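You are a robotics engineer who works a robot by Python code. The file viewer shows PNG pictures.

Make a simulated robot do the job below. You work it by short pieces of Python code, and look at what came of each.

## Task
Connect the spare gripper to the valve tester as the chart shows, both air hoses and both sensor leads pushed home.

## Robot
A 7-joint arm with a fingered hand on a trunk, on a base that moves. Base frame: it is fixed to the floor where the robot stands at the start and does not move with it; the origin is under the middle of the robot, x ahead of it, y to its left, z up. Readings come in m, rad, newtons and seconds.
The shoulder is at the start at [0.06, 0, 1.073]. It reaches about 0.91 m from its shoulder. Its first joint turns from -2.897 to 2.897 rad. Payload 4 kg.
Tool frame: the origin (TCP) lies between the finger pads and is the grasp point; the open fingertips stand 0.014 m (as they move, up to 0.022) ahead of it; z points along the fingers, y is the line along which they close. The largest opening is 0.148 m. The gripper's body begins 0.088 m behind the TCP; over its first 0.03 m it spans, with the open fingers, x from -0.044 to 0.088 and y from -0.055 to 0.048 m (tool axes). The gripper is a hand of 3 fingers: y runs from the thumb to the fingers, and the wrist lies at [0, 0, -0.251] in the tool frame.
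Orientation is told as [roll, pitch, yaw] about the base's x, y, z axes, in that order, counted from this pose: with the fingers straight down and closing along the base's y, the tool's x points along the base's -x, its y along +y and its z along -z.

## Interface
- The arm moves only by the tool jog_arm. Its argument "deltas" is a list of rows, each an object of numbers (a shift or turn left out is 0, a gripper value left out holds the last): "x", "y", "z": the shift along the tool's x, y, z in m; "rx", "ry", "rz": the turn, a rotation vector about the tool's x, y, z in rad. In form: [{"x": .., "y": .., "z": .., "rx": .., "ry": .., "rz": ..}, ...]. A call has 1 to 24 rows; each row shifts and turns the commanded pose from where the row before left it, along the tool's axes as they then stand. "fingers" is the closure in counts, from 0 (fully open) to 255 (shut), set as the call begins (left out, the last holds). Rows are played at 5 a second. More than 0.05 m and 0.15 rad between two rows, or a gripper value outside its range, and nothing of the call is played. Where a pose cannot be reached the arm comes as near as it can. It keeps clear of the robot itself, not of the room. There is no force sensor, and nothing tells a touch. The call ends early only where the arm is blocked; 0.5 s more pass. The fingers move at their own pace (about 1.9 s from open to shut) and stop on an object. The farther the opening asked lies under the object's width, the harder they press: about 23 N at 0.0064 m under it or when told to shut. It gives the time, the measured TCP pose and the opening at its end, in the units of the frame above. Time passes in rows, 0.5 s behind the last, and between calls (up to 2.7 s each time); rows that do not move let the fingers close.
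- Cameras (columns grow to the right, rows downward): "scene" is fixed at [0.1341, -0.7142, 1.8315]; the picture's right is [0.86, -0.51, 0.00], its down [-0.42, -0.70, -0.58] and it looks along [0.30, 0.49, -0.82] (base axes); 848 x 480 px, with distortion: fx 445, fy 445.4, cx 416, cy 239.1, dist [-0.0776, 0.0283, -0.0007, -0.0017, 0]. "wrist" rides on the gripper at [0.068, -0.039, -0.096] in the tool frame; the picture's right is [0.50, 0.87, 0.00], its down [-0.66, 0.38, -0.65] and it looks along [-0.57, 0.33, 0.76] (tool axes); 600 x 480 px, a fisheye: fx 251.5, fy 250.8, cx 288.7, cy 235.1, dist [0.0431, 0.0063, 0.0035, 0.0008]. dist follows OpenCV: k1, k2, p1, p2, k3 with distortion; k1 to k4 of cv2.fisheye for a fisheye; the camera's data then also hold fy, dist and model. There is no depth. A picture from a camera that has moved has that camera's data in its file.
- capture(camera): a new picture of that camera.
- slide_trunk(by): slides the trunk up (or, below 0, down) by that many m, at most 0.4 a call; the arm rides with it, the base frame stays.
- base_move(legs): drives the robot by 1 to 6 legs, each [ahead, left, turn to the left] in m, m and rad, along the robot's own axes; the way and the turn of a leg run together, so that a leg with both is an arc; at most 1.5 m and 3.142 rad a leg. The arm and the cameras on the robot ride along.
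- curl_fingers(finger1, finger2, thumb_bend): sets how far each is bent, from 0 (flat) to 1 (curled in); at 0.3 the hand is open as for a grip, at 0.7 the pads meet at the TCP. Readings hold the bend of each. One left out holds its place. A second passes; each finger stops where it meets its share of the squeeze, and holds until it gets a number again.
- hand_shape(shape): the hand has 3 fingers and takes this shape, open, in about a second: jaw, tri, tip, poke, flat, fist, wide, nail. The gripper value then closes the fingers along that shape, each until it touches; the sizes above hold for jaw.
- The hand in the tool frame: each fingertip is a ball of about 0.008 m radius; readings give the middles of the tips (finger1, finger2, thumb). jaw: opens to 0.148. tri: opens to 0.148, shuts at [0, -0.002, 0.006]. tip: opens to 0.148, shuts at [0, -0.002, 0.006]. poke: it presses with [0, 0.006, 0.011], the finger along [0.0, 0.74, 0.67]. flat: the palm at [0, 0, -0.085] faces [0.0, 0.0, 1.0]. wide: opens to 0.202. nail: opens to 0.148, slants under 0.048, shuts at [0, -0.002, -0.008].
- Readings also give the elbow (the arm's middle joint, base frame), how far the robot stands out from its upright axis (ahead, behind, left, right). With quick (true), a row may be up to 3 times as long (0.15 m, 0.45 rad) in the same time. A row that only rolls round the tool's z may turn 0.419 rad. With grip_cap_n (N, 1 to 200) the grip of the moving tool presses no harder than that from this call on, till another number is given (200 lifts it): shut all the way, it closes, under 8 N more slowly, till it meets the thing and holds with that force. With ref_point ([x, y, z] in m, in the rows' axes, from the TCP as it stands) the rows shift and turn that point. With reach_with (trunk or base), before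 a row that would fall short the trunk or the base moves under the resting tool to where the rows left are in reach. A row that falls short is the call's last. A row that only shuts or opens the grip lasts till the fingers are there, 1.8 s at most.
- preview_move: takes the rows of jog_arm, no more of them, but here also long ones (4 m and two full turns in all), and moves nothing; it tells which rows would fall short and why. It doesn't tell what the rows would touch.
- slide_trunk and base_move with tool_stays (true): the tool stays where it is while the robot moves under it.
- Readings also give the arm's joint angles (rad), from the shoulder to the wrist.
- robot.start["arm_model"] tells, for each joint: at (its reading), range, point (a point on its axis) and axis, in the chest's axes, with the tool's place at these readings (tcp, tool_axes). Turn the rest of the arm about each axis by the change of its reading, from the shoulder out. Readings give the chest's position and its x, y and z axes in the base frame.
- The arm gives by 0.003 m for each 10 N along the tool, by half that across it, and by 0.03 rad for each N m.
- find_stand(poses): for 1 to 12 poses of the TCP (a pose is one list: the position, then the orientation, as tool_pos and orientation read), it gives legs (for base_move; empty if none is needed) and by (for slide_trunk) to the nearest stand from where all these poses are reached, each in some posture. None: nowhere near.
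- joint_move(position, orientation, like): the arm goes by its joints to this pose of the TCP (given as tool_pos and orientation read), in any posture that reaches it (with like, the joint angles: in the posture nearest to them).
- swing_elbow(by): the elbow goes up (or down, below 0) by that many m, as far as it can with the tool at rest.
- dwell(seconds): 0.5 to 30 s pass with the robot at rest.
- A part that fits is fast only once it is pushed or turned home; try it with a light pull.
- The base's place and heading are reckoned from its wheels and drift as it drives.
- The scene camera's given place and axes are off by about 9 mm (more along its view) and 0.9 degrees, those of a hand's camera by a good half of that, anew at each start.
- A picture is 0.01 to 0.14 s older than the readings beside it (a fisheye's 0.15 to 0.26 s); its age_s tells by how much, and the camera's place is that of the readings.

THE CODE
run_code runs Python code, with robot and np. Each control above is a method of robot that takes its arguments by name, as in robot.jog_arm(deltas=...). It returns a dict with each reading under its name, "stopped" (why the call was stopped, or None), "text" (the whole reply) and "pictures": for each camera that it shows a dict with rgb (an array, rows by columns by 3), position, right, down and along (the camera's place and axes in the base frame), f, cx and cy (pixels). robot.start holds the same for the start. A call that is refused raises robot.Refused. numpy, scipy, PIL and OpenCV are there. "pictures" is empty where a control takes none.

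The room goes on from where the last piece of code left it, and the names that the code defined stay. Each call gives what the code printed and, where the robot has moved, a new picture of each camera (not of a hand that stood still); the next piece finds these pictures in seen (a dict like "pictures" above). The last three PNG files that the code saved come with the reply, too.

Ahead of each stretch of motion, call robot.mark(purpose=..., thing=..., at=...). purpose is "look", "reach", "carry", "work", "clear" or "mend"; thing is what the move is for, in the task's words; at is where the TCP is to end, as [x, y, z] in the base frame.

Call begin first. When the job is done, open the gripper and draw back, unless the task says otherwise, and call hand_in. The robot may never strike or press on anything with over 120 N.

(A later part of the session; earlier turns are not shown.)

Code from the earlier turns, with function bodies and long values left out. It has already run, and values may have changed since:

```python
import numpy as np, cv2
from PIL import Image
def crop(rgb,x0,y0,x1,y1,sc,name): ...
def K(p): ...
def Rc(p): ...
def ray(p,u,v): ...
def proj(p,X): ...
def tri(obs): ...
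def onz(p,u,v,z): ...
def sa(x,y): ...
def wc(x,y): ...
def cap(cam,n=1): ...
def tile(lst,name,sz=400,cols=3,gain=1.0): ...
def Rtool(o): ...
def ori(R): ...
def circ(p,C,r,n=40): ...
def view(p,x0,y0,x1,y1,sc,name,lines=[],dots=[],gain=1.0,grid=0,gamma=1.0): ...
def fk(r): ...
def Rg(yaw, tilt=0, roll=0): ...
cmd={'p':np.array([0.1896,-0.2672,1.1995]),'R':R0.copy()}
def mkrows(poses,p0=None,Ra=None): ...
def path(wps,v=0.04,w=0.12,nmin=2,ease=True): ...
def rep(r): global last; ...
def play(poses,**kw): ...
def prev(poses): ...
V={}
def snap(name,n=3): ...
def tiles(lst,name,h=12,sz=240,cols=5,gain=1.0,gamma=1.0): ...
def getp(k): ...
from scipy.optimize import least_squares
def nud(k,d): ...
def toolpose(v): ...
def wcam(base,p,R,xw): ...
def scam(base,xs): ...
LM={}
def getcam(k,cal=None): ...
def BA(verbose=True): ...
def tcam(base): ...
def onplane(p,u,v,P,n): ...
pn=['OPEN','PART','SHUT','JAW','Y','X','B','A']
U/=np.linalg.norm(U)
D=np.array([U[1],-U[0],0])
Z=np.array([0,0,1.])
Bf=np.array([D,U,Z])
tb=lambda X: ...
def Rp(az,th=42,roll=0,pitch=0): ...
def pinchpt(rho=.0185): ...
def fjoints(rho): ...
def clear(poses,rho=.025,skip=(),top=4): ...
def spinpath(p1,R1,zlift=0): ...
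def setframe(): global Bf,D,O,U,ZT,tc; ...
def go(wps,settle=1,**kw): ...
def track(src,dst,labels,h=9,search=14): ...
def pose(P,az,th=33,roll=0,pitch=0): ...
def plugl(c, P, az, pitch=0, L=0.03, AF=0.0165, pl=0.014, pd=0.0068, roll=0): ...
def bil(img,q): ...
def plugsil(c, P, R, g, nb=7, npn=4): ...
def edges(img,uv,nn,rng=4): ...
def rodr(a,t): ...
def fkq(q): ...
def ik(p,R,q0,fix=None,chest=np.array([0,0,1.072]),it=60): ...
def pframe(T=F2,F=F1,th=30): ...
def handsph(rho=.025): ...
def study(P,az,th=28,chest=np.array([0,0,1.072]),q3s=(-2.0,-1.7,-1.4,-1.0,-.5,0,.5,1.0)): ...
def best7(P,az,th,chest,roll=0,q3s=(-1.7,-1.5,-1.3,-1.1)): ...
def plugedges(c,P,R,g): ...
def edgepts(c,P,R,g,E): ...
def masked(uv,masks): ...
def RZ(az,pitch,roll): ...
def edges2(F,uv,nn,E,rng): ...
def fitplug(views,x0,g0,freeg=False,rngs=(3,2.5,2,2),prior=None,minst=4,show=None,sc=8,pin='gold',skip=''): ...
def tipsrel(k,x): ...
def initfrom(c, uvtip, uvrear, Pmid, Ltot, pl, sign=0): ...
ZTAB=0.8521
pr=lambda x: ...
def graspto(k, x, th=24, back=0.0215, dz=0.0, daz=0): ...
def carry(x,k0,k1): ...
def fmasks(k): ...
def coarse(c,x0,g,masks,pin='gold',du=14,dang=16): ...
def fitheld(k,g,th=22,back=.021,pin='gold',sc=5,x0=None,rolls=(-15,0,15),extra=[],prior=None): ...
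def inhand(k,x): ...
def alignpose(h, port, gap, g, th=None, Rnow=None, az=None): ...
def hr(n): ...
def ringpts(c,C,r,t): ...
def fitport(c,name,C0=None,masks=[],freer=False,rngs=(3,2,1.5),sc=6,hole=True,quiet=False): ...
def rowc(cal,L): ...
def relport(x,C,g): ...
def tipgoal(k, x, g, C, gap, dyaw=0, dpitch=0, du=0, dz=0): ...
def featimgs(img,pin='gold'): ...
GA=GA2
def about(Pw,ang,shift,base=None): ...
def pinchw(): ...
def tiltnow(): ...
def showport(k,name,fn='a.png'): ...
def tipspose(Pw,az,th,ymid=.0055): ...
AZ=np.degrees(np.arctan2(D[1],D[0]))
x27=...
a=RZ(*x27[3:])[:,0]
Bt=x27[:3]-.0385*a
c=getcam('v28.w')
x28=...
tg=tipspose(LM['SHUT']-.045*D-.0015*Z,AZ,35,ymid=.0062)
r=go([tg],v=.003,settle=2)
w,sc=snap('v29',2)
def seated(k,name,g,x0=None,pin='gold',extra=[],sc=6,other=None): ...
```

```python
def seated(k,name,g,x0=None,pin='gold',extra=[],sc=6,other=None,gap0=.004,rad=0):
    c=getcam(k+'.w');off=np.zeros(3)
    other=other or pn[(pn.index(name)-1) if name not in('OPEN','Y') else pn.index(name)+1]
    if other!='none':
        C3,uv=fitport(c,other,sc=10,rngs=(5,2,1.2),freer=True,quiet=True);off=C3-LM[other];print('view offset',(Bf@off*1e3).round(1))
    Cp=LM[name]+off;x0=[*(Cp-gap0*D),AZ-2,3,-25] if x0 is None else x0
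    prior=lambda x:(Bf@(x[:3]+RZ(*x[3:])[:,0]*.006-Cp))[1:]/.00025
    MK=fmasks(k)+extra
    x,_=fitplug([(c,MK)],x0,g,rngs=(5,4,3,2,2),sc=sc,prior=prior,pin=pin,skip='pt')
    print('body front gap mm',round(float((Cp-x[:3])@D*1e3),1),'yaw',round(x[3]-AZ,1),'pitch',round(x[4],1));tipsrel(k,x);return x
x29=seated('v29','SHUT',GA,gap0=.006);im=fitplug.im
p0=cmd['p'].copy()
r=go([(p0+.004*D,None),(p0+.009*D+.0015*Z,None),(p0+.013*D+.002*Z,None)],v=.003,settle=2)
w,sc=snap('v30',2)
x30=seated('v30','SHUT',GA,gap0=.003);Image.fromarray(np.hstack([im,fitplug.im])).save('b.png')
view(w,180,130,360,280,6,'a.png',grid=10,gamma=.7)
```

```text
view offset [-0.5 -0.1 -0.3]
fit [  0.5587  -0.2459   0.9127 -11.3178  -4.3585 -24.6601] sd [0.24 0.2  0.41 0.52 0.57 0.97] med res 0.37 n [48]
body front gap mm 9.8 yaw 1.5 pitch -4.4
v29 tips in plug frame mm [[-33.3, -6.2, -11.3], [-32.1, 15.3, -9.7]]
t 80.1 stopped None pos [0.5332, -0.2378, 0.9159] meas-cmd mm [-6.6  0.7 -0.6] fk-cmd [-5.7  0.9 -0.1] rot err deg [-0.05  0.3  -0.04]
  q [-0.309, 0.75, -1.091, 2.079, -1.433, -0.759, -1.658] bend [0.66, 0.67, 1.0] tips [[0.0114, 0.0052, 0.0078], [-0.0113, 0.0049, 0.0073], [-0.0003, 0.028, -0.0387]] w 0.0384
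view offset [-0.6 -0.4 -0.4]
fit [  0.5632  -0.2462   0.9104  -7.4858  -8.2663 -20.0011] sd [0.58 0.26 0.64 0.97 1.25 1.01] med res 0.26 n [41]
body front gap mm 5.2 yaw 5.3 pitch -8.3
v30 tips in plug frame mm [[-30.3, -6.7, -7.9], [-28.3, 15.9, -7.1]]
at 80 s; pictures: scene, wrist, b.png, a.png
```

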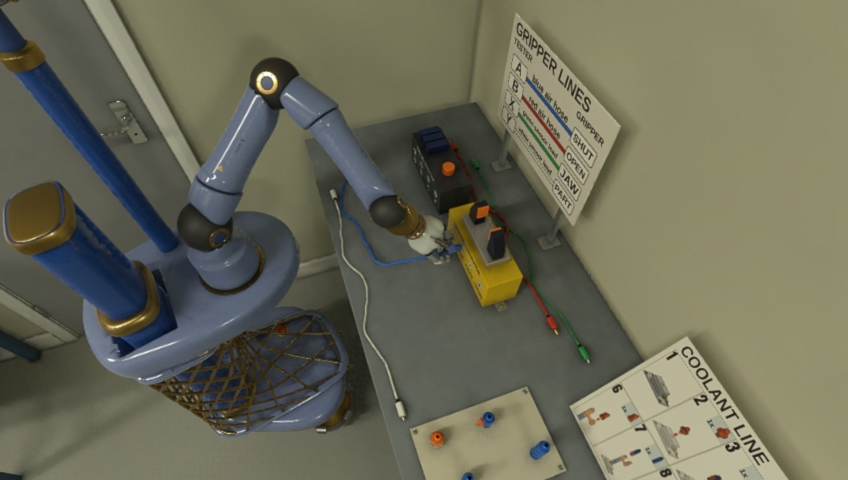

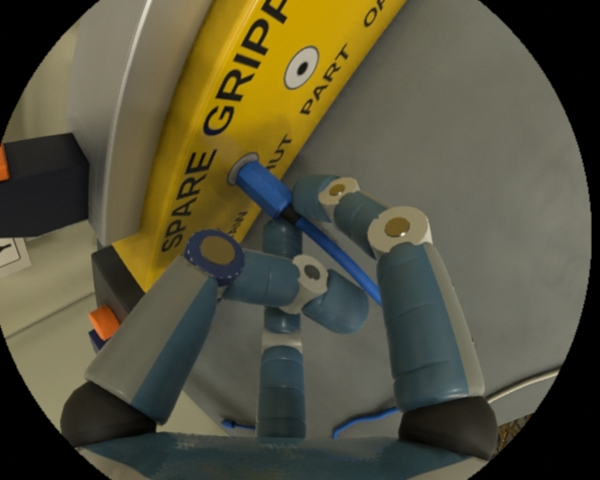

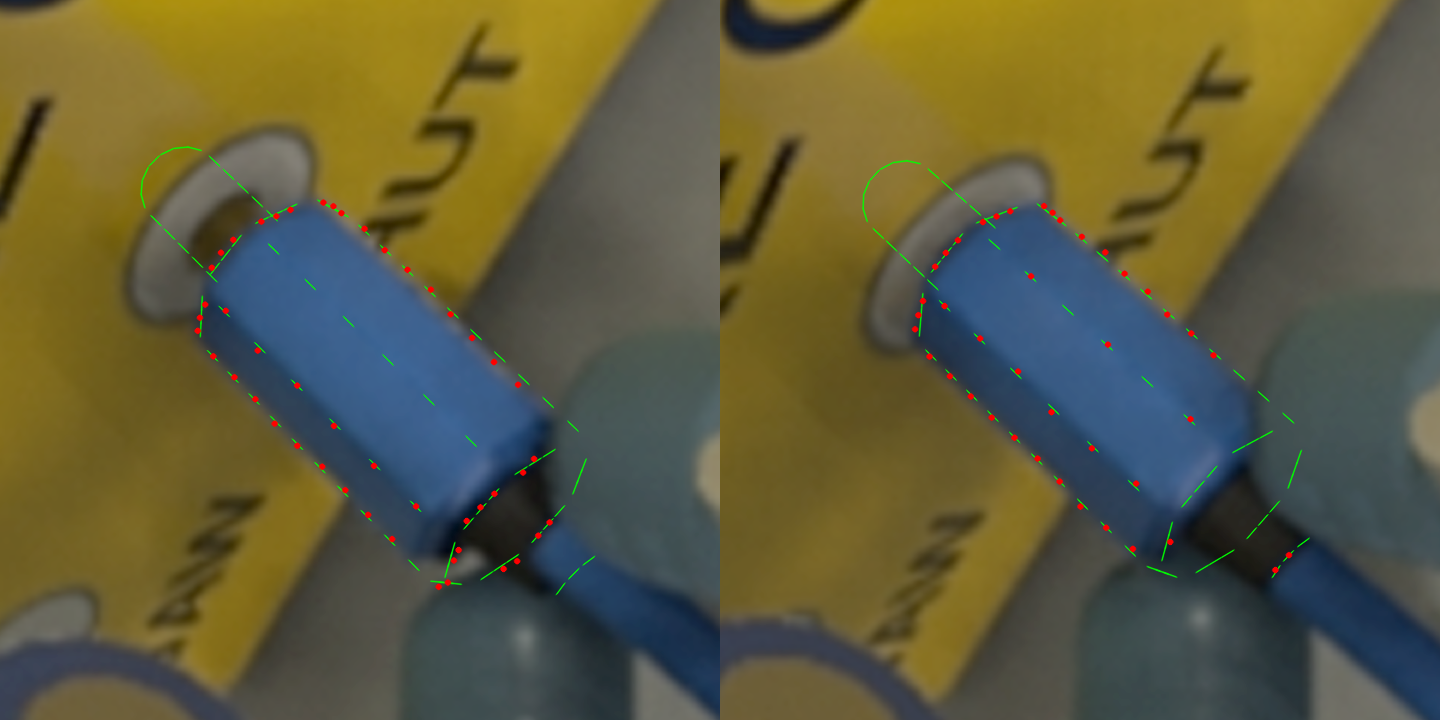

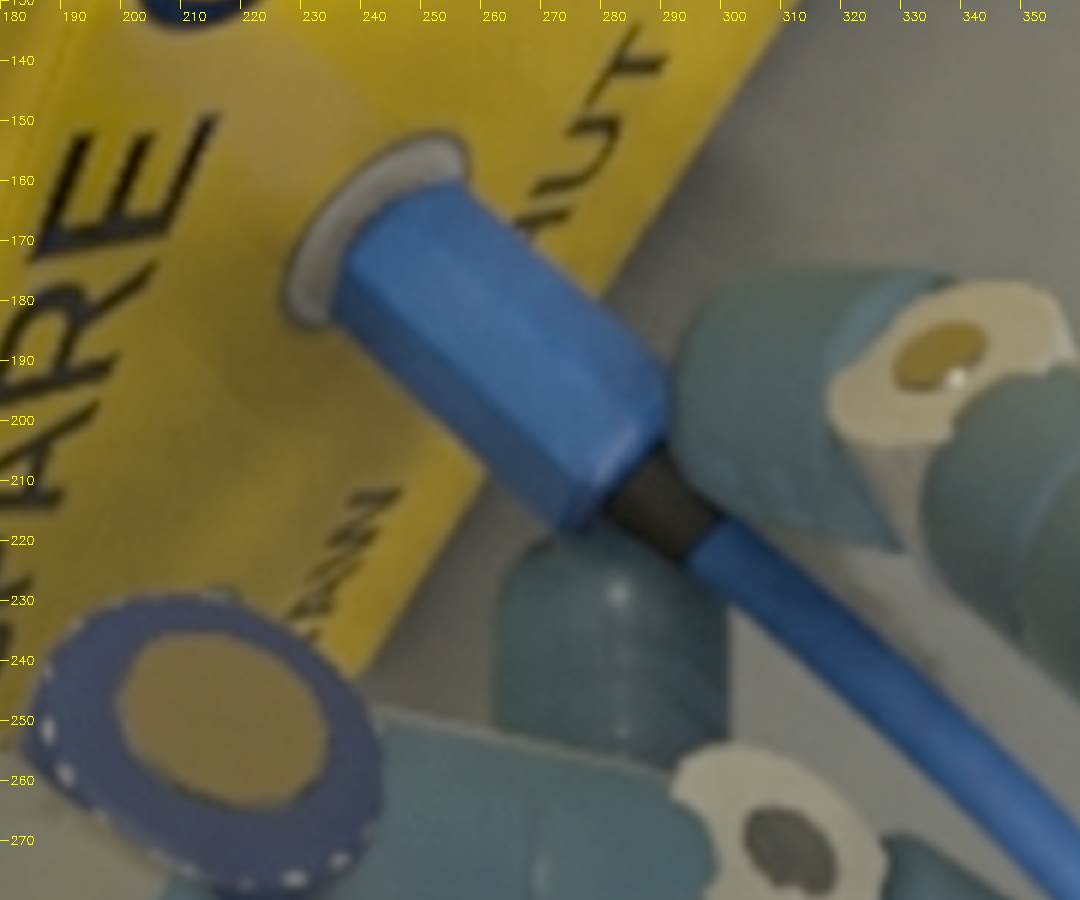

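```python
def seated(k,name,g,pin='gold',extra=[],sc=7,other=None,roll0=-25,gaps=(0,.002,.004,.006,.008),fm=True):
    c=getcam(k+'.w');other=other or pn[(pn.index(name)-1) if name not in('OPEN','Y') else pn.index(name)+1];off=np.zeros(3)
    if other!='none':
        C3,uv=fitport(c,other,sc=10,rngs=(5,2,1.2),freer=True,quiet=True);off=C3-LM[other]
    an=np.radians(np.linspace(0,360,60));bodymask=[(*proj(c,LM[name]+off-s_*D),17.5) for s_ in(.004,.008,.012)]
    C4,uv=fitport(c,name,C0=LM[name]+off,masks=bodymask,hole=False,freer=True,rngs=(2,1.2),quiet=True)
    c1,uv1=fitport(c,name,C0=LM[name]+off,masks=bodymask,hole=False,freer=True,rngs=(.01,),quiet=True) if False else (None,None)
    Cp=LM[name]+off;print('view offset',(Bf@off*1e3).round(1),'own ring',(Bf@(C4-LM[name])*1e3).round(1))
    F=featimgs(c['rgb'],pin);MK=(fmasks(k) if fm else [])+extra;best=None
    def X(z):
        R=RZ(AZ+z[1],z[2],z[3]);return Cp+.003*D+1e-3*(z[4]*U+z[5]*Z)-(z[0]*1e-3+.003)*R[:,0],R
    for g0 in gaps:
      for y0,p0 in((0,0),(-3,5)):
        z=np.array([g0*1e3,y0,p0,roll0,0,0.])
        for rng in(3,2,1.5):
            P,R=X(z);E=[e for e in plugedges(c,P,R,g) if e[0] not in 'pt'];uv,nn=edgepts(c,P,R,g,E);q,st=edges2(F,uv,nn,E,rng);ok=~masked(uv,MK)&(st>4)
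            E2=[e for e,o in zip(E,ok) if o];q2=q[ok];wt=np.minimum(st[ok]/12,1)*np.array([2 if e[0] in 'fb' else 1 for e in E2])
            def res(z):
                uv,nn=edgepts(c,*X(z),g,E2);return np.r_[wt*((q2-uv)*nn).sum(1),z[4:]/.5,z[1:3]/8,(z[3]-roll0)/40]
            z=least_squares(res,z,loss='cauchy',f_scale=.7).x
        P,R=X(z);E=[e for e in plugedges(c,P,R,g) if e[0] not in 'pt'];uv,nn=edgepts(c,P,R,g,E);q,st=edges2(F,uv,nn,E,1.5);ok=~masked(uv,MK)
        score=np.mean((np.minimum(st,12)*np.exp(-((q-uv)**2).sum(1)/.8))[ok])-.3*(z[4]**2+z[5]**2)
        if best is None or score>best[0]: best=(score,z,uv,nn,q[ok])
    score,z,uv,nn,q=best;P,R=X(z)
    print('gap %.1f mm yaw %.1f pitch %.1f roll %.0f off %.1f %.1f score %.1f'%(*z,score))
    u,v=np.round(proj(c,P-.014*R[:,0]));t=np.linspace(0,2*np.pi,40)
    seated.im=view(c,u-55,v-55,u+55,v+55,sc,None,[(np.array([a-1.2*np.array([b[1],-b[0]]),a+1.2*np.array([b[1],-b[0]])]),(0,255,0)) for a,b in zip(uv,nn)]+[(ringpts(c,Cp,.0099,t)[0],(255,0,255))],gamma=.75)
    x=np.array([*P,AZ+z[1],z[2],z[3]]);tipsrel(k,x);return x
x27=seated('v27','SHUT',GA,sc=4.5);i1=seated.im
x29=seated('v29','SHUT',GA,sc=4.5);i2=seated.im
x30=seated('v30','SHUT',GA,sc=4.5);Image.fromarray(np.hstack([i1,i2,seated.im])).save('a.png')
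```

```text
view offset [-0.6 -0.2 -0.4] own ring [-0.5 -0.2 -0.3]
gap 4.3 mm yaw -4.4 pitch 6.3 roll -28 off -0.9 -0.1 score 6.2
v27 tips in plug frame mm [[-45.7, -25.0, 2.4], [-48.2, 20.5, 2.6]]
view offset [-0.5 -0.1 -0.3] own ring [-0.5  0.1 -0.2]
gap 5.0 mm yaw -5.0 pitch 4.4 roll -30 off -0.3 -0.0 score 5.9
v29 tips in plug frame mm [[-37.8, -13.8, 0.3], [-38.8, 7.6, 2.0]]
view offset [-0.6 -0.4 -0.4] own ring [-0.6 -0.2 -0.2]
gap 4.9 mm yaw 6.9 pitch -11.6 roll -20 off -0.2 0.1 score 7.5
v30 tips in plug frame mm [[-30.9, -6.6, -8.2], [-28.4, 16.0, -7.2]]
at 80 s; pictures: a.png
```

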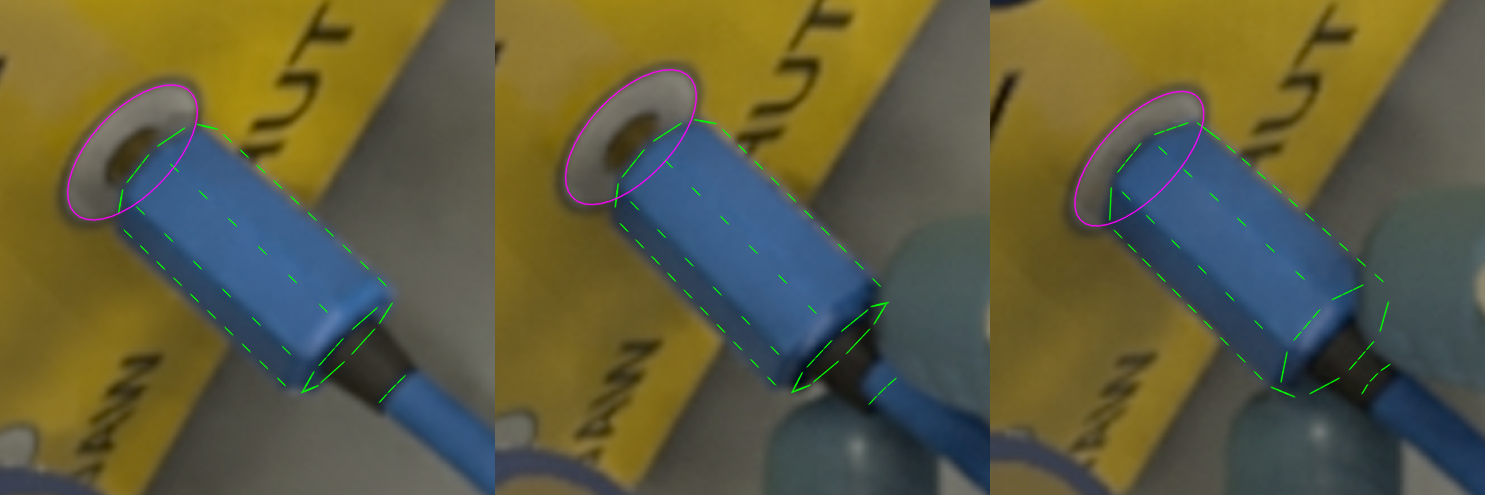

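```python
def gapview(k,name,g,roll=-22,gaps=(0,.002),sc=8,other=None,gamma=.75):
    c=getcam(k+'.w');other=other or pn[(pn.index(name)-1) if name not in('OPEN','Y') else pn.index(name)+1];off=np.zeros(3)
    if other!='none': C3,uv=fitport(c,other,sc=10,rngs=(5,2,1.2),freer=True,quiet=True);off=C3-LM[other]
    bodymask=[(*proj(c,LM[name]+off-s_*D),17.5) for s_ in(.004,.008,.012)]
    Cp,uv=fitport(c,name,C0=LM[name]+off,masks=bodymask,hole=False,freer=True,rngs=(2,1.2),quiet=True);ims=[];R=RZ(AZ,0,roll);u,v=np.round(proj(c,Cp-.017*D));t=np.linspace(0,2*np.pi,40)
    for gp in gaps:
        P=Cp-gp*D;E=[e for e in plugedges(c,P,R,g) if e[0] not in 'pt'];uv,nn=edgepts(c,P,R,g,E)
        ims.append(view(c,u-48,v-48,u+48,v+48,sc,None,[(np.array([a-1.2*np.array([b[1],-b[0]]),a+1.2*np.array([b[1],-b[0]])]),(0,255,0)) for a,b in zip(uv,nn)]+[(ringpts(c,Cp,.0099,t)[0],(255,0,255))],gamma=gamma))
    return np.hstack(ims)
Image.fromarray(gapview('v30','SHUT',GA)).save('a.png')
```

```text
at 80 s; pictures: a.png
```

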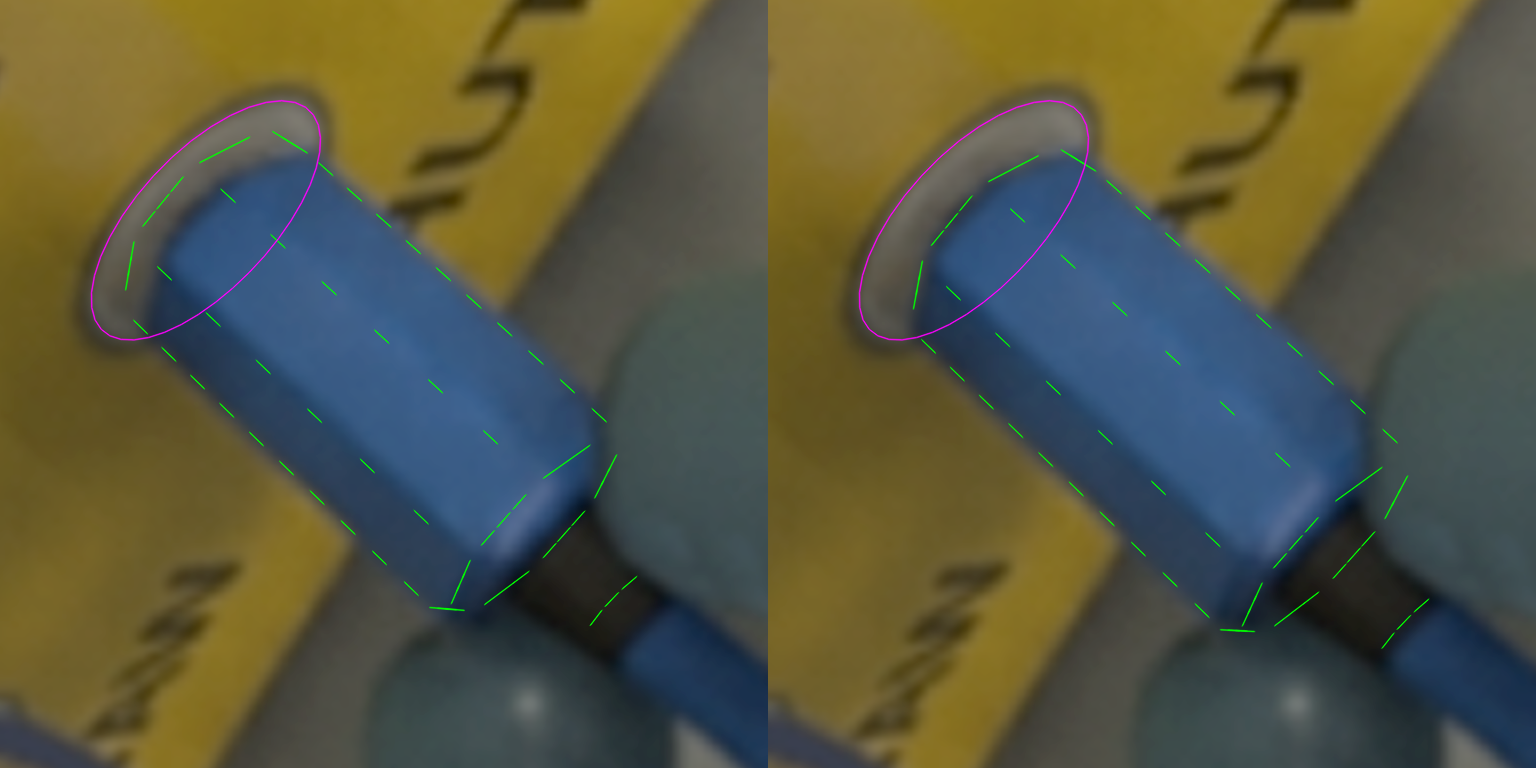

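```python
r=go([(cmd['p']+.004*D,None)],v=.002,settle=2)
w,sc=snap('v31',2)
Image.fromarray(gapview('v31','SHUT',GA)).save('a.png')
```

```text
t 81.4 stopped None pos [0.5396, -0.2389, 0.9153] meas-cmd mm [-4.1  0.4 -1.2] fk-cmd [-4.1 -0.1  0.7] rot err deg [-0.11  0.31 -0.09]
  q [-0.305, 0.757, -1.087, 2.061, -1.438, -0.757, -1.644] bend [0.66, 0.64, 1.0] tips [[0.0088, 0.0101, 0.0092], [-0.0159, 0.0056, 0.0099], [0.0004, 0.0281, -0.0405]] w 0.0377
at 81 s; pictures: scene, wrist, a.png
```

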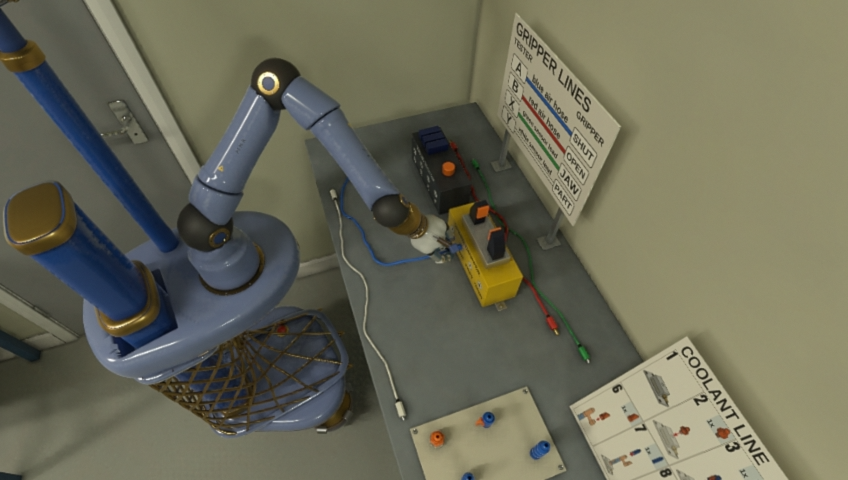

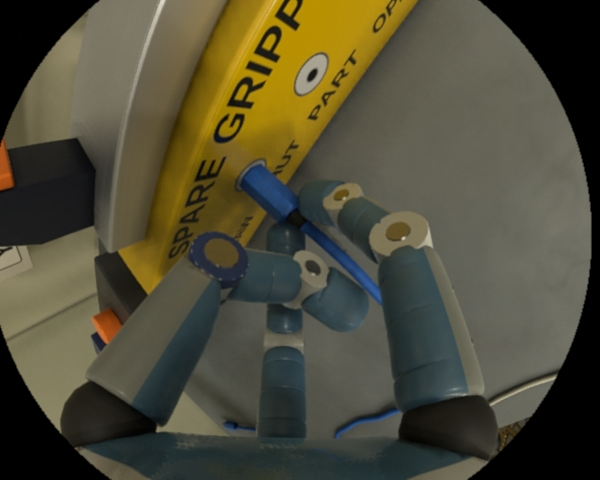

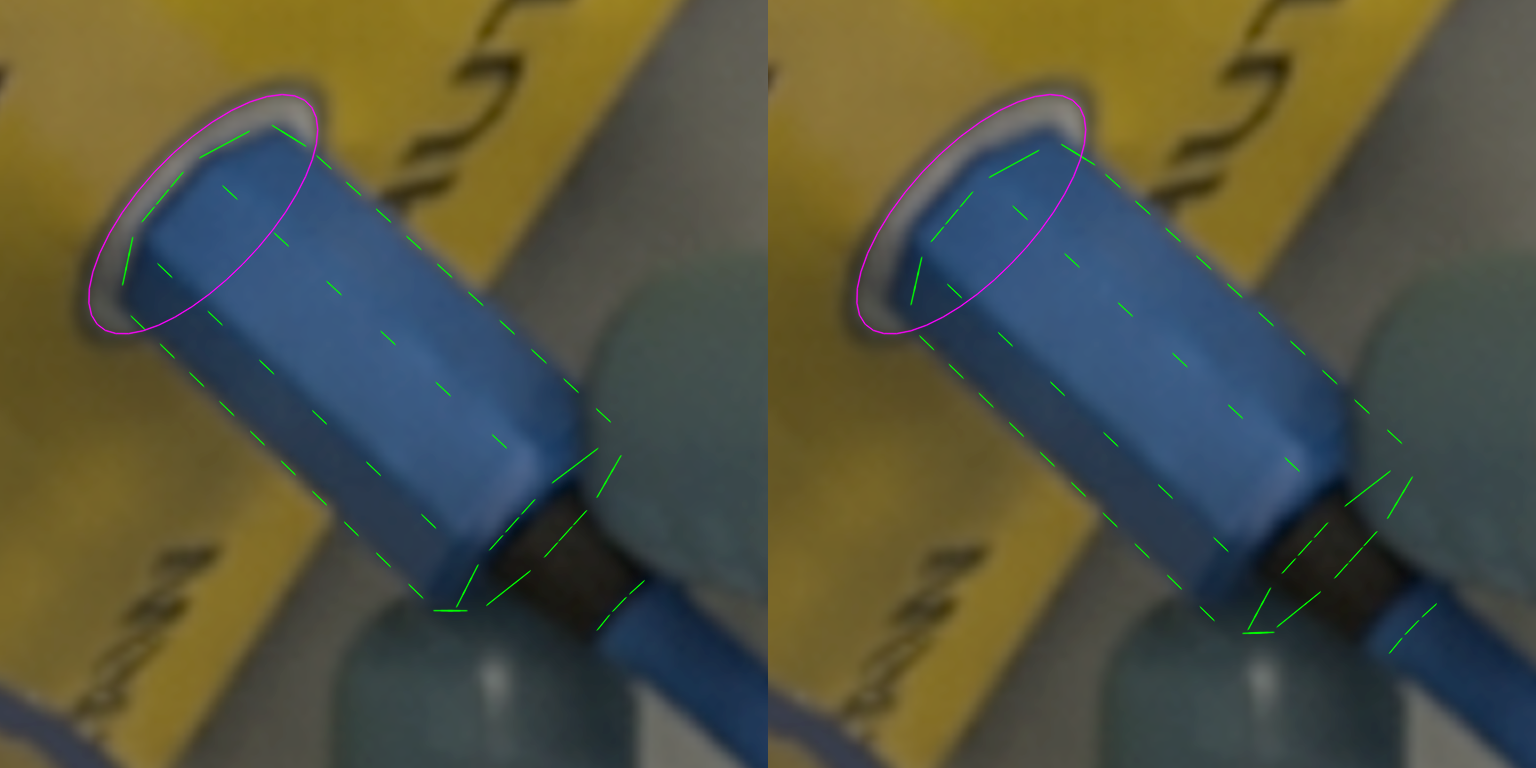

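```python
robot.mark(purpose='work',thing='light pull on the blue air hose plug in SHUT',at=[float(a) for a in cmd['p']])
r=robot.curl_fingers(finger1=0.62,finger2=0.62);rep(r)
tg=tipspose(LM['SHUT']-.021*D,AZ,35,ymid=.008);print((Bf@(tg[0]-cmd['p'])*1e3).round(1))
r=go([tg],v=.006,settle=0)
r=robot.curl_fingers(finger1=0.675,finger2=0.675);rep(r)
r=go([(cmd['p']-.004*D,None)],v=.002,settle=2)
w,sc=snap('v32',2)
Image.fromarray(gapview('v32','SHUT',GA)).save('a.png')
```

```text
t 82.5 stopped None pos [0.544, -0.2394, 0.9163] meas-cmd mm [ 0.3 -0.1 -0.2] fk-cmd [0.2 1.1 0.5] rot err deg [-0.21 -0.14  0.14]
  q [-0.302, 0.761, -1.082, 2.054, -1.426, -0.759, -1.648] bend [0.62, 0.62, 1.0] tips [[0.0192, 0.0117, 0.0065], [-0.02, 0.0116, 0.0064], [0.0001, 0.028, -0.0393]] w 0.0364
[8.5 0.  0.5]
t 83.3 stopped None pos [0.5526, -0.2413, 0.9165] meas-cmd mm [ 0.6 -0.1 -0.5] fk-cmd [-1.3 -0.   0.4] rot err deg [-0.21 -0.14  0.14]
  q [-0.291, 0.773, -1.075, 2.025, -1.44, -0.759, -1.621] bend [0.62, 0.62, 1.0] tips [[0.0193, 0.012, 0.0056], [-0.02, 0.0116, 0.0058], [0.0001, 0.028, -0.0393]] w 0.0365
t 84.6 stopped None pos [0.5509, -0.2417, 0.9168] meas-cmd mm [-1.1 -0.5 -0.2] fk-cmd [-1.5  0.5  0.1] rot err deg [-0.11  0.02  0.14]
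  q [-0.293, 0.773, -1.075, 2.026, -1.44, -0.757, -1.623] bend [0.66, 0.66, 1.0] tips [[0.0133, 0.0062, 0.0071], [-0.0144, 0.0067, 0.0069], [0.0001, 0.028, -0.0393]] w 0.0373
t 85.4 stopped None pos [0.5493, -0.2413, 0.9163] meas-cmd mm [ 1.2 -1.  -0.7] fk-cmd [ 0.6  0.1 -0.2] rot err deg [-0.14 -0.09  0.14]
  q [-0.305, 0.78, -1.091, 2.037, -1.426, -0.768, -1.63] bend [0.66, 0.66, 1.0] tips [[0.0139, 0.0055, 0.0071], [-0.0136, 0.0063, 0.0069], [0.0001, 0.028, -0.0393]] w 0.0379
at 85 s; pictures: scene, wrist, a.png
```

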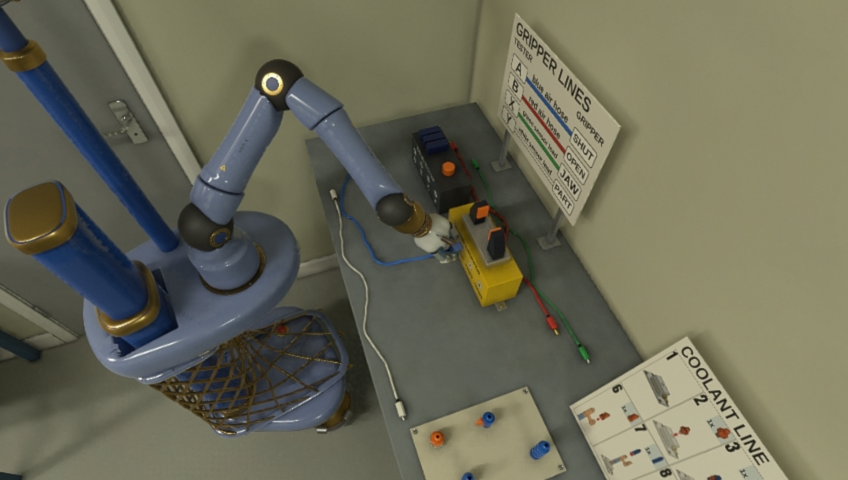

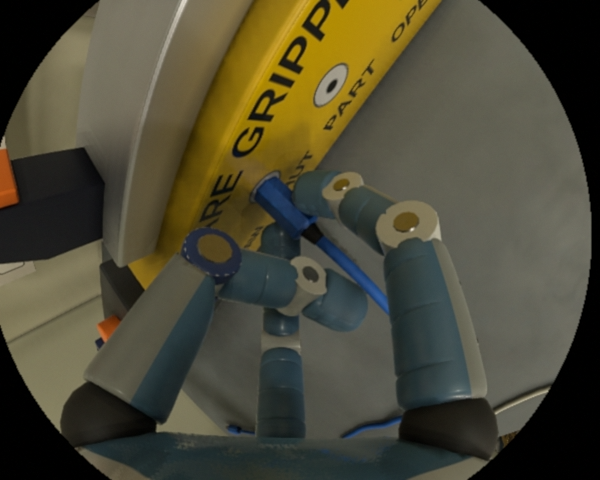

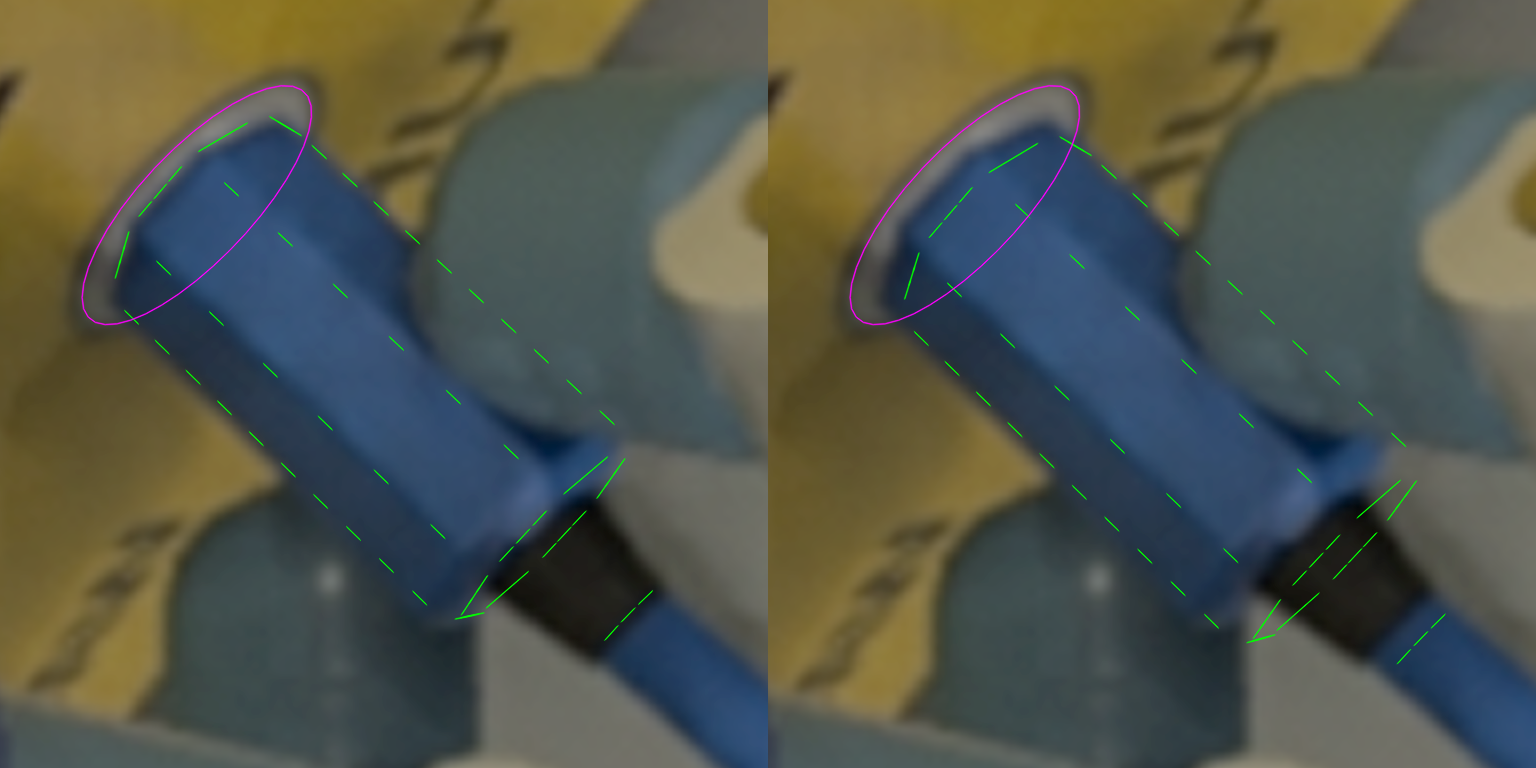

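```python
i1=view(V['v24']['s'],320,125,390,215,9,None,grid=10,gamma=.6)
i2=view(V['v32']['w'],205,400,275,490,9,None,grid=10,gamma=.6)
Image.fromarray(np.hstack([i1,i2])).save('a.png')
```

```text
at 85 s; pictures: a.png
```

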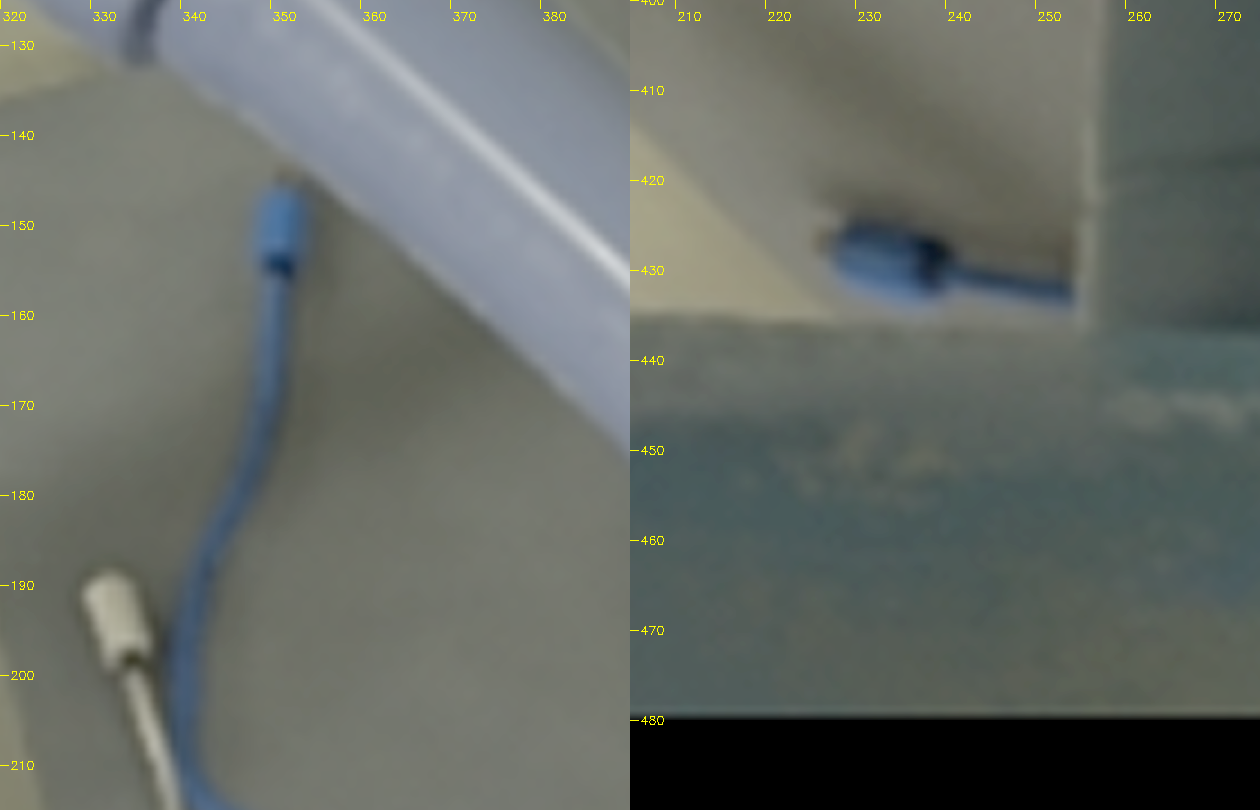

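```python
cs=getcam('v32.s');ZP=ZTAB+.0076
b0=onz(cs,351,154.8,ZP);b1=onz(cs,351.4,146.3,ZP);azL=np.degrees(np.arctan2(*(b1-b0)[1::-1]));print(b0,b1,azL,tri([(cs,351,154.8),(getcam('v32.w'),238.5,429.3)]))
Pb=b0+.012*RZ(azL,0,0)[:,0]
robot.mark(purpose='clear',thing='blue air hose plug in SHUT',at=[float(a) for a in cmd['p']-.035*D+.05*Z])
r=robot.curl_fingers(finger1=0.62,finger2=0.62);rep(r)
w1=(cmd['p']-.035*D+.05*Z,cmd['R'])
ps=path([w1,pose([.5,.02,.985],25,30),pose(Pb+[0,0,.05],azL,30)],v=.04,w=.13);clear(ps);r=prev(ps)
```

```text
[0.4995 0.2329 0.8597] [0.5175 0.2658 0.8597] 61.360708867924785 (array([0.4999, 0.2337, 0.8589]), [0.0001, 0.0001])
t 86.6 stopped None pos [0.5488, -0.2393, 0.9166] meas-cmd mm [ 0.7  1.  -0.4] fk-cmd [0.2 2.  0.4] rot err deg [-0.03 -0.12  0.14]
  q [-0.307, 0.777, -1.091, 2.039, -1.428, -0.77, -1.63] bend [0.62, 0.62, 0.99] tips [[0.0198, 0.0124, 0.0063], [-0.0195, 0.0116, 0.0054], [0.0001, 0.028, -0.0393]] w 0.0364
clear [('yellow', (0.0296, 'f12', 0)), ('rail', (0.0378, 'th0', 0)), ('jaws', (0.0445, 'th0', 0)), ('table', (0.0469, 'f22', 15))]
every row is in reach
fingertips at the last pose, as now bent (base frame): [[0.522, 0.231, 0.908], [0.486, 0.251, 0.908], [0.487, 0.209, 0.939]]
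at 87 s; pictures: scene, wrist
```

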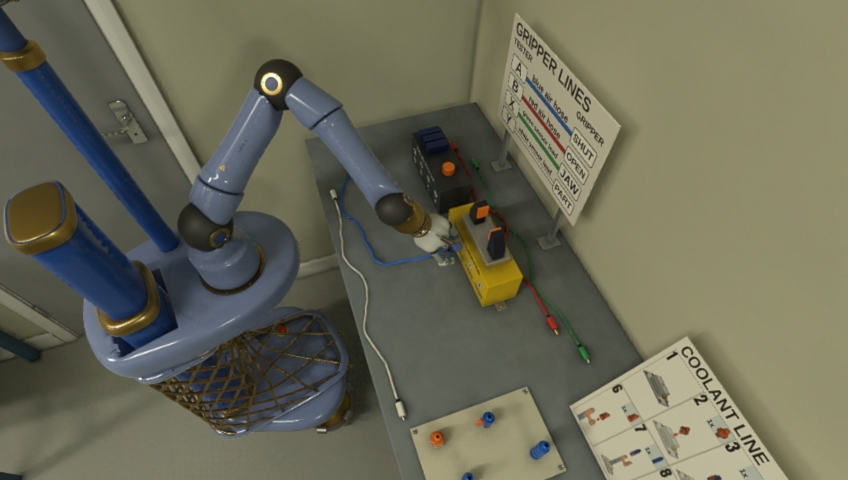

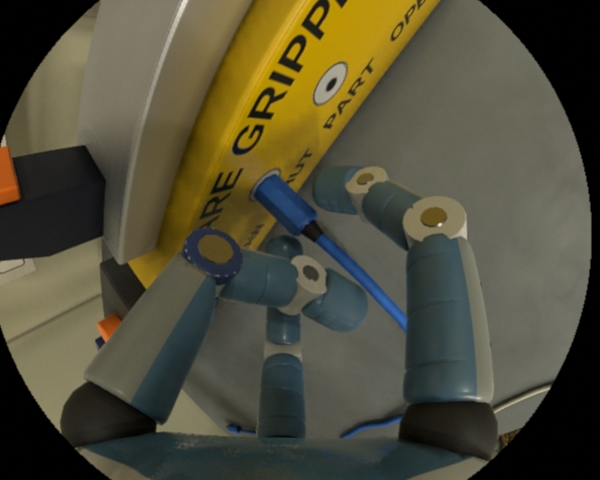

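```python
r=go([w1],v=.025,settle=0)
robot.mark(purpose='reach',thing='blue air hose, plug at the tester end',at=[float(a) for a in pose(Pb,azL,30)[0]])
r=go([pose([.5,.02,.975],25,30),pose(Pb+[0,0,.028],azL,30)],v=.04,w=.13,settle=2)
w,sc=snap('v33',2)
def fittable(k,Pfront,az,g,pin='gold',sc=5,zax=None,du=22,extra=[],dang=16):
    c=getcam(k+'.w');zax=zax or ZTAB+g[1]/2;MK=fmasks(k)+extra
    x0=coarse(c,[Pfront[0],Pfront[1],zax,az,0,0],g,MK,pin,du=du,dang=dang)
    R=RZ(*x0[3:]);A=onz(c,*proj(c,x0[:3]),zax);B=onz(c,*proj(c,x0[:3]-.03*R[:,0]),zax);x0=[*A,np.degrees(np.arctan2(*(A-B)[1::-1])),0,0]
    x,_=fitplug([(c,MK)],x0,g,rngs=(3,2.5,2,1.5),sc=sc,pin=pin,prior=lambda x:[(x[2]-zax)/.0008,x[4]/2,x[5]/5]);tipsrel(k,x);return x
x33=fittable('v33',b0+.034*RZ(azL,0,0)[:,0],azL,GA);Image.fromarray(fitplug.im).save('a.png')
```

```text
t 88.1 stopped None pos [0.5154, -0.2332, 0.9647] meas-cmd mm [ 1.4 -0.6 -2.3] fk-cmd [ 0.7  1.  -0.7] rot err deg [-0.03 -0.12  0.14]
  q [-0.421, 0.613, -1.227, 2.124, -1.606, -0.749, -1.564] bend [0.62, 0.62, 0.99] tips [[0.0198, 0.0124, 0.0063], [-0.0195, 0.0116, 0.0054], [0.0001, 0.028, -0.0393]] w 0.0364
t 91.5 stopped None pos [0.5073, 0.2472, 0.8967] meas-cmd mm [-0.2 -0.4 -0.7] fk-cmd [-0.2  0.3  0.1] rot err deg [ 0.07 -0.17  0.07]
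  q [-1.051, 0.686, -0.894, 2.021, -1.66, -0.829, -1.876] bend [0.62, 0.62, 0.99] tips [[0.0198, 0.0124, 0.0063], [-0.0195, 0.0116, 0.0054], [0.0001, 0.028, -0.0393]] w 0.0364
fit [ 0.5149  0.2626  0.8609 58.0078  3.4385 -0.9103] sd [0.14 0.14 0.33 0.51 0.75 2.92] med res 0.26 n [56]
v33 tips in plug frame mm [[-21.4, -21.8, 26.2], [-23.5, 17.5, 27.4]]
at 92 s; pictures: scene, wrist, a.png
```

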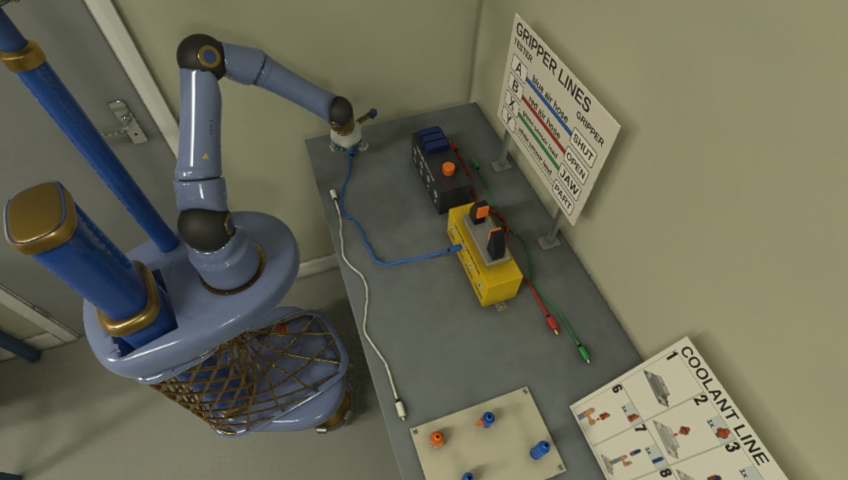

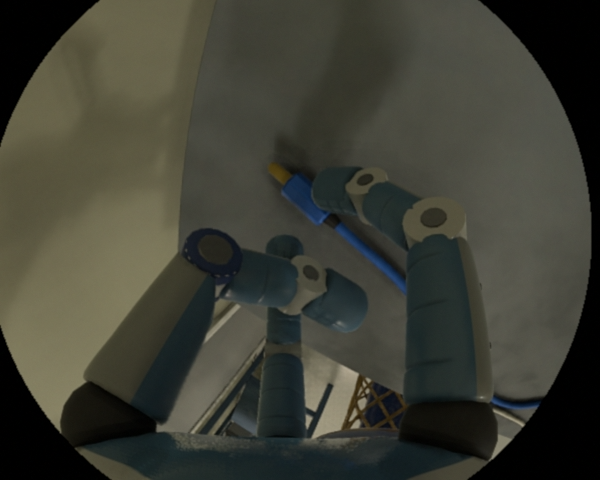

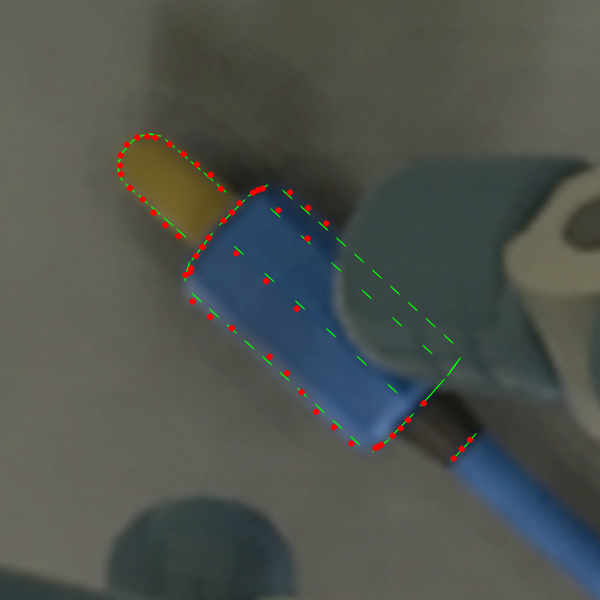

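```python
def fittable(k,Pfront,az,g,pin='gold',sc=5,zax=None,du=22,extra=[],dang=16,zsd=.0005):
    c=getcam(k+'.w');zax=zax or ZTAB+g[1]/2+.0002;MK=fmasks(k)+extra
    x0=coarse(c,[Pfront[0],Pfront[1],zax,az,0,0],g,MK,pin,du=du,dang=dang)
    R=RZ(*x0[3:]);A=onz(c,*proj(c,x0[:3]),zax);B=onz(c,*proj(c,x0[:3]-.03*R[:,0]),zax);x0=[*A,np.degrees(np.arctan2(*(A-B)[1::-1])),0,0]
    x,_=fitplug([(c,MK)],x0,g,rngs=(3,2.5,2,1.5),sc=sc,pin=pin,prior=lambda x:[(x[2]-zax)/zsd,(x[4]-.5)/.4,x[5]/5]);tipsrel(k,x);return x
x33=fittable('v33',x33[:3],x33[3],GA,du=3,dang=2)
tg=graspto('v33',x33,th=30,back=.024,dz=.0005)
r=go([(tg[0]+[0,0,.012],tg[1]),tg],v=.008,w=.06,settle=2)
w,sc=snap('v34',2)
x34=fittable('v34',x33[:3],x33[3],GA,du=5,dang=4,zsd=.002);Image.fromarray(fitplug.im).save('a.png')
```

```text
fit [ 0.515   0.2625  0.8602 60.1979  3.1747 -6.8208] sd [0.13 0.13 0.32 0.49 0.81 1.96] med res 0.18 n [49]
v33 tips in plug frame mm [[-22.3, -20.8, 26.8], [-22.9, 18.5, 27.9]]
t 93.2 stopped None pos [0.5078, 0.2465, 0.8702] meas-cmd mm [ 1.  -1.6 -0.4] fk-cmd [-0.3 -1.   0.3] rot err deg [ 0.14 -0.15  0.03]
  q [-1.021, 0.733, -0.845, 2.039, -1.564, -0.803, -1.946] bend [0.62, 0.62, 1.0] tips [[0.0198, 0.0124, 0.0063], [-0.0195, 0.0116, 0.0054], [0.0001, 0.028, -0.0393]] w 0.0362
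fit [ 0.5155  0.2612  0.8594 59.1443  1.5784 -3.5272] sd [0.1  0.11 0.22 0.4  0.6  1.18] med res 0.21 n [64]
v34 tips in plug frame mm [[-23.5, -19.6, 0.2], [-24.0, 19.7, 1.4]]
at 93 s; pictures: scene, wrist, a.png
```

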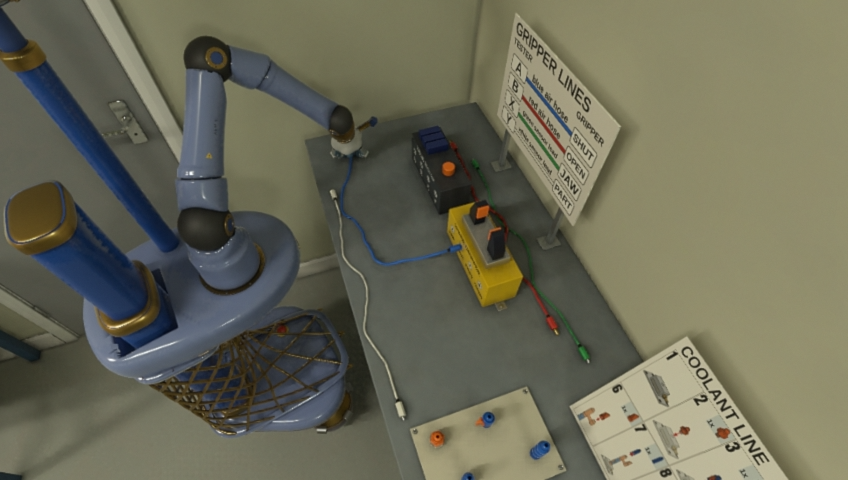

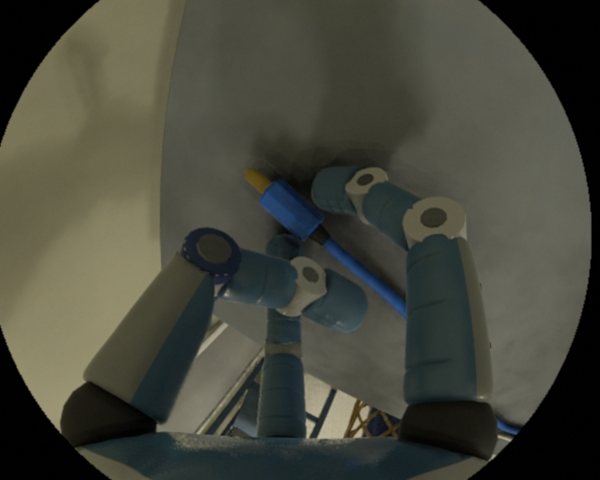

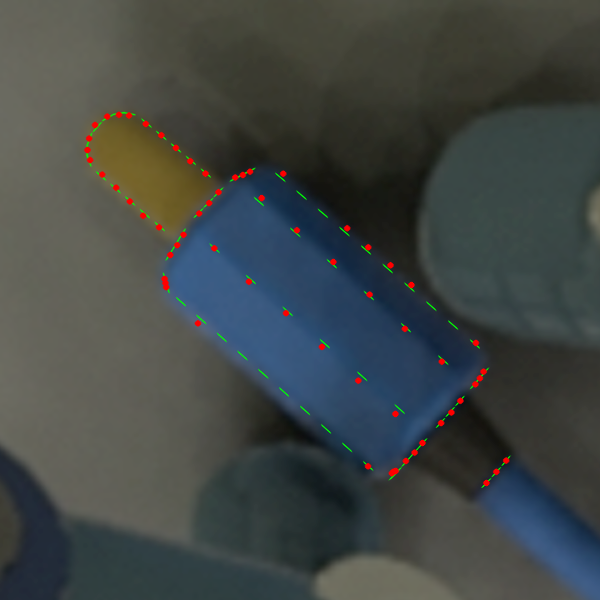

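```python
def pinch(light=0.655,full=0.68,dn=.0015):
    r=robot.curl_fingers(finger1=light,finger2=light);rep(r)
    r=go([(cmd['p']-dn*Z,None)],v=.002,nmin=1,settle=0)
    r=robot.curl_fingers(finger1=full,finger2=full);rep(r)
pinch()
robot.mark(purpose='carry',thing='blue air hose plug to the tester port A',at=[float(a) for a in pose(LM['A']-.036*D,AZ,24)[0]])
r=go([(cmd['p']+[0,-.004,.035],None)],v=.015,settle=1)
w,sc=snap('v35',2)
x35=fitheld('v35',GA,th=30);Image.fromarray(fitplug.im).save('a.png')
```

```text
t 94.3 stopped None pos [0.5079, 0.2466, 0.8702] meas-cmd mm [ 1.1 -1.5 -0.4] fk-cmd [ 0.4 -0.4  0.8] rot err deg [ 0.14 -0.15  0.03]
  q [-1.021, 0.733, -0.845, 2.037, -1.564, -0.803, -1.944] bend [0.65, 0.65, 0.99] tips [[0.0157, 0.0093, 0.0055], [-0.0141, 0.0089, 0.0052], [0.0001, 0.028, -0.0393]] w 0.0361
t 95.0 stopped None pos [0.5079, 0.2484, 0.8695] meas-cmd mm [1.1 0.3 0.4] fk-cmd [-0.1  0.2  1.1] rot err deg [ 0.14 -0.15  0.03]
  q [-1.019, 0.735, -0.841, 2.037, -1.56, -0.803, -1.948] bend [0.65, 0.65, 1.0] tips [[0.0152, 0.0089, 0.0067], [-0.0141, 0.0089, 0.0052], [0.0001, 0.028, -0.0393]] w 0.0361
t 96.1 stopped None pos [0.5078, 0.2488, 0.8695] meas-cmd mm [1.  0.7 0.4] fk-cmd [-0.3  0.6  2.4] rot err deg [ 0.24 -0.2   0.03]
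  q [-1.021, 0.733, -0.843, 2.037, -1.562, -0.803, -1.946] bend [0.65, 0.65, 1.0] tips [[0.0141, 0.0073, 0.0079], [-0.0134, 0.0063, 0.0076], [0.0001, 0.028, -0.0393]] w 0.0382
t 97.6 stopped None pos [0.5062, 0.244, 0.9028] meas-cmd mm [-0.6 -0.1 -1.3] fk-cmd [-0.1  1.4  0.9] rot err deg [ 0.14 -0.15  0.03]
  q [-1.07, 0.667, -0.915, 2.033, -1.67, -0.824, -1.85] bend [0.64, 0.64, 1.0] tips [[0.0139, 0.0098, 0.0088], [-0.0123, 0.0111, 0.0094], [0.0001, 0.028, -0.0393]] w 0.0373
fit [ 0.5154  0.2585  0.8897 58.6408  1.01   -3.8916] sd [0.13 0.11 0.28 0.32 0.42 0.85] med res 0.18 n [63] score 9.22
v35 tips in plug frame mm [[-19.9, -13.7, 2.5], [-21.5, 12.5, 1.3]]
at 98 s; pictures: scene, wrist, a.png
```

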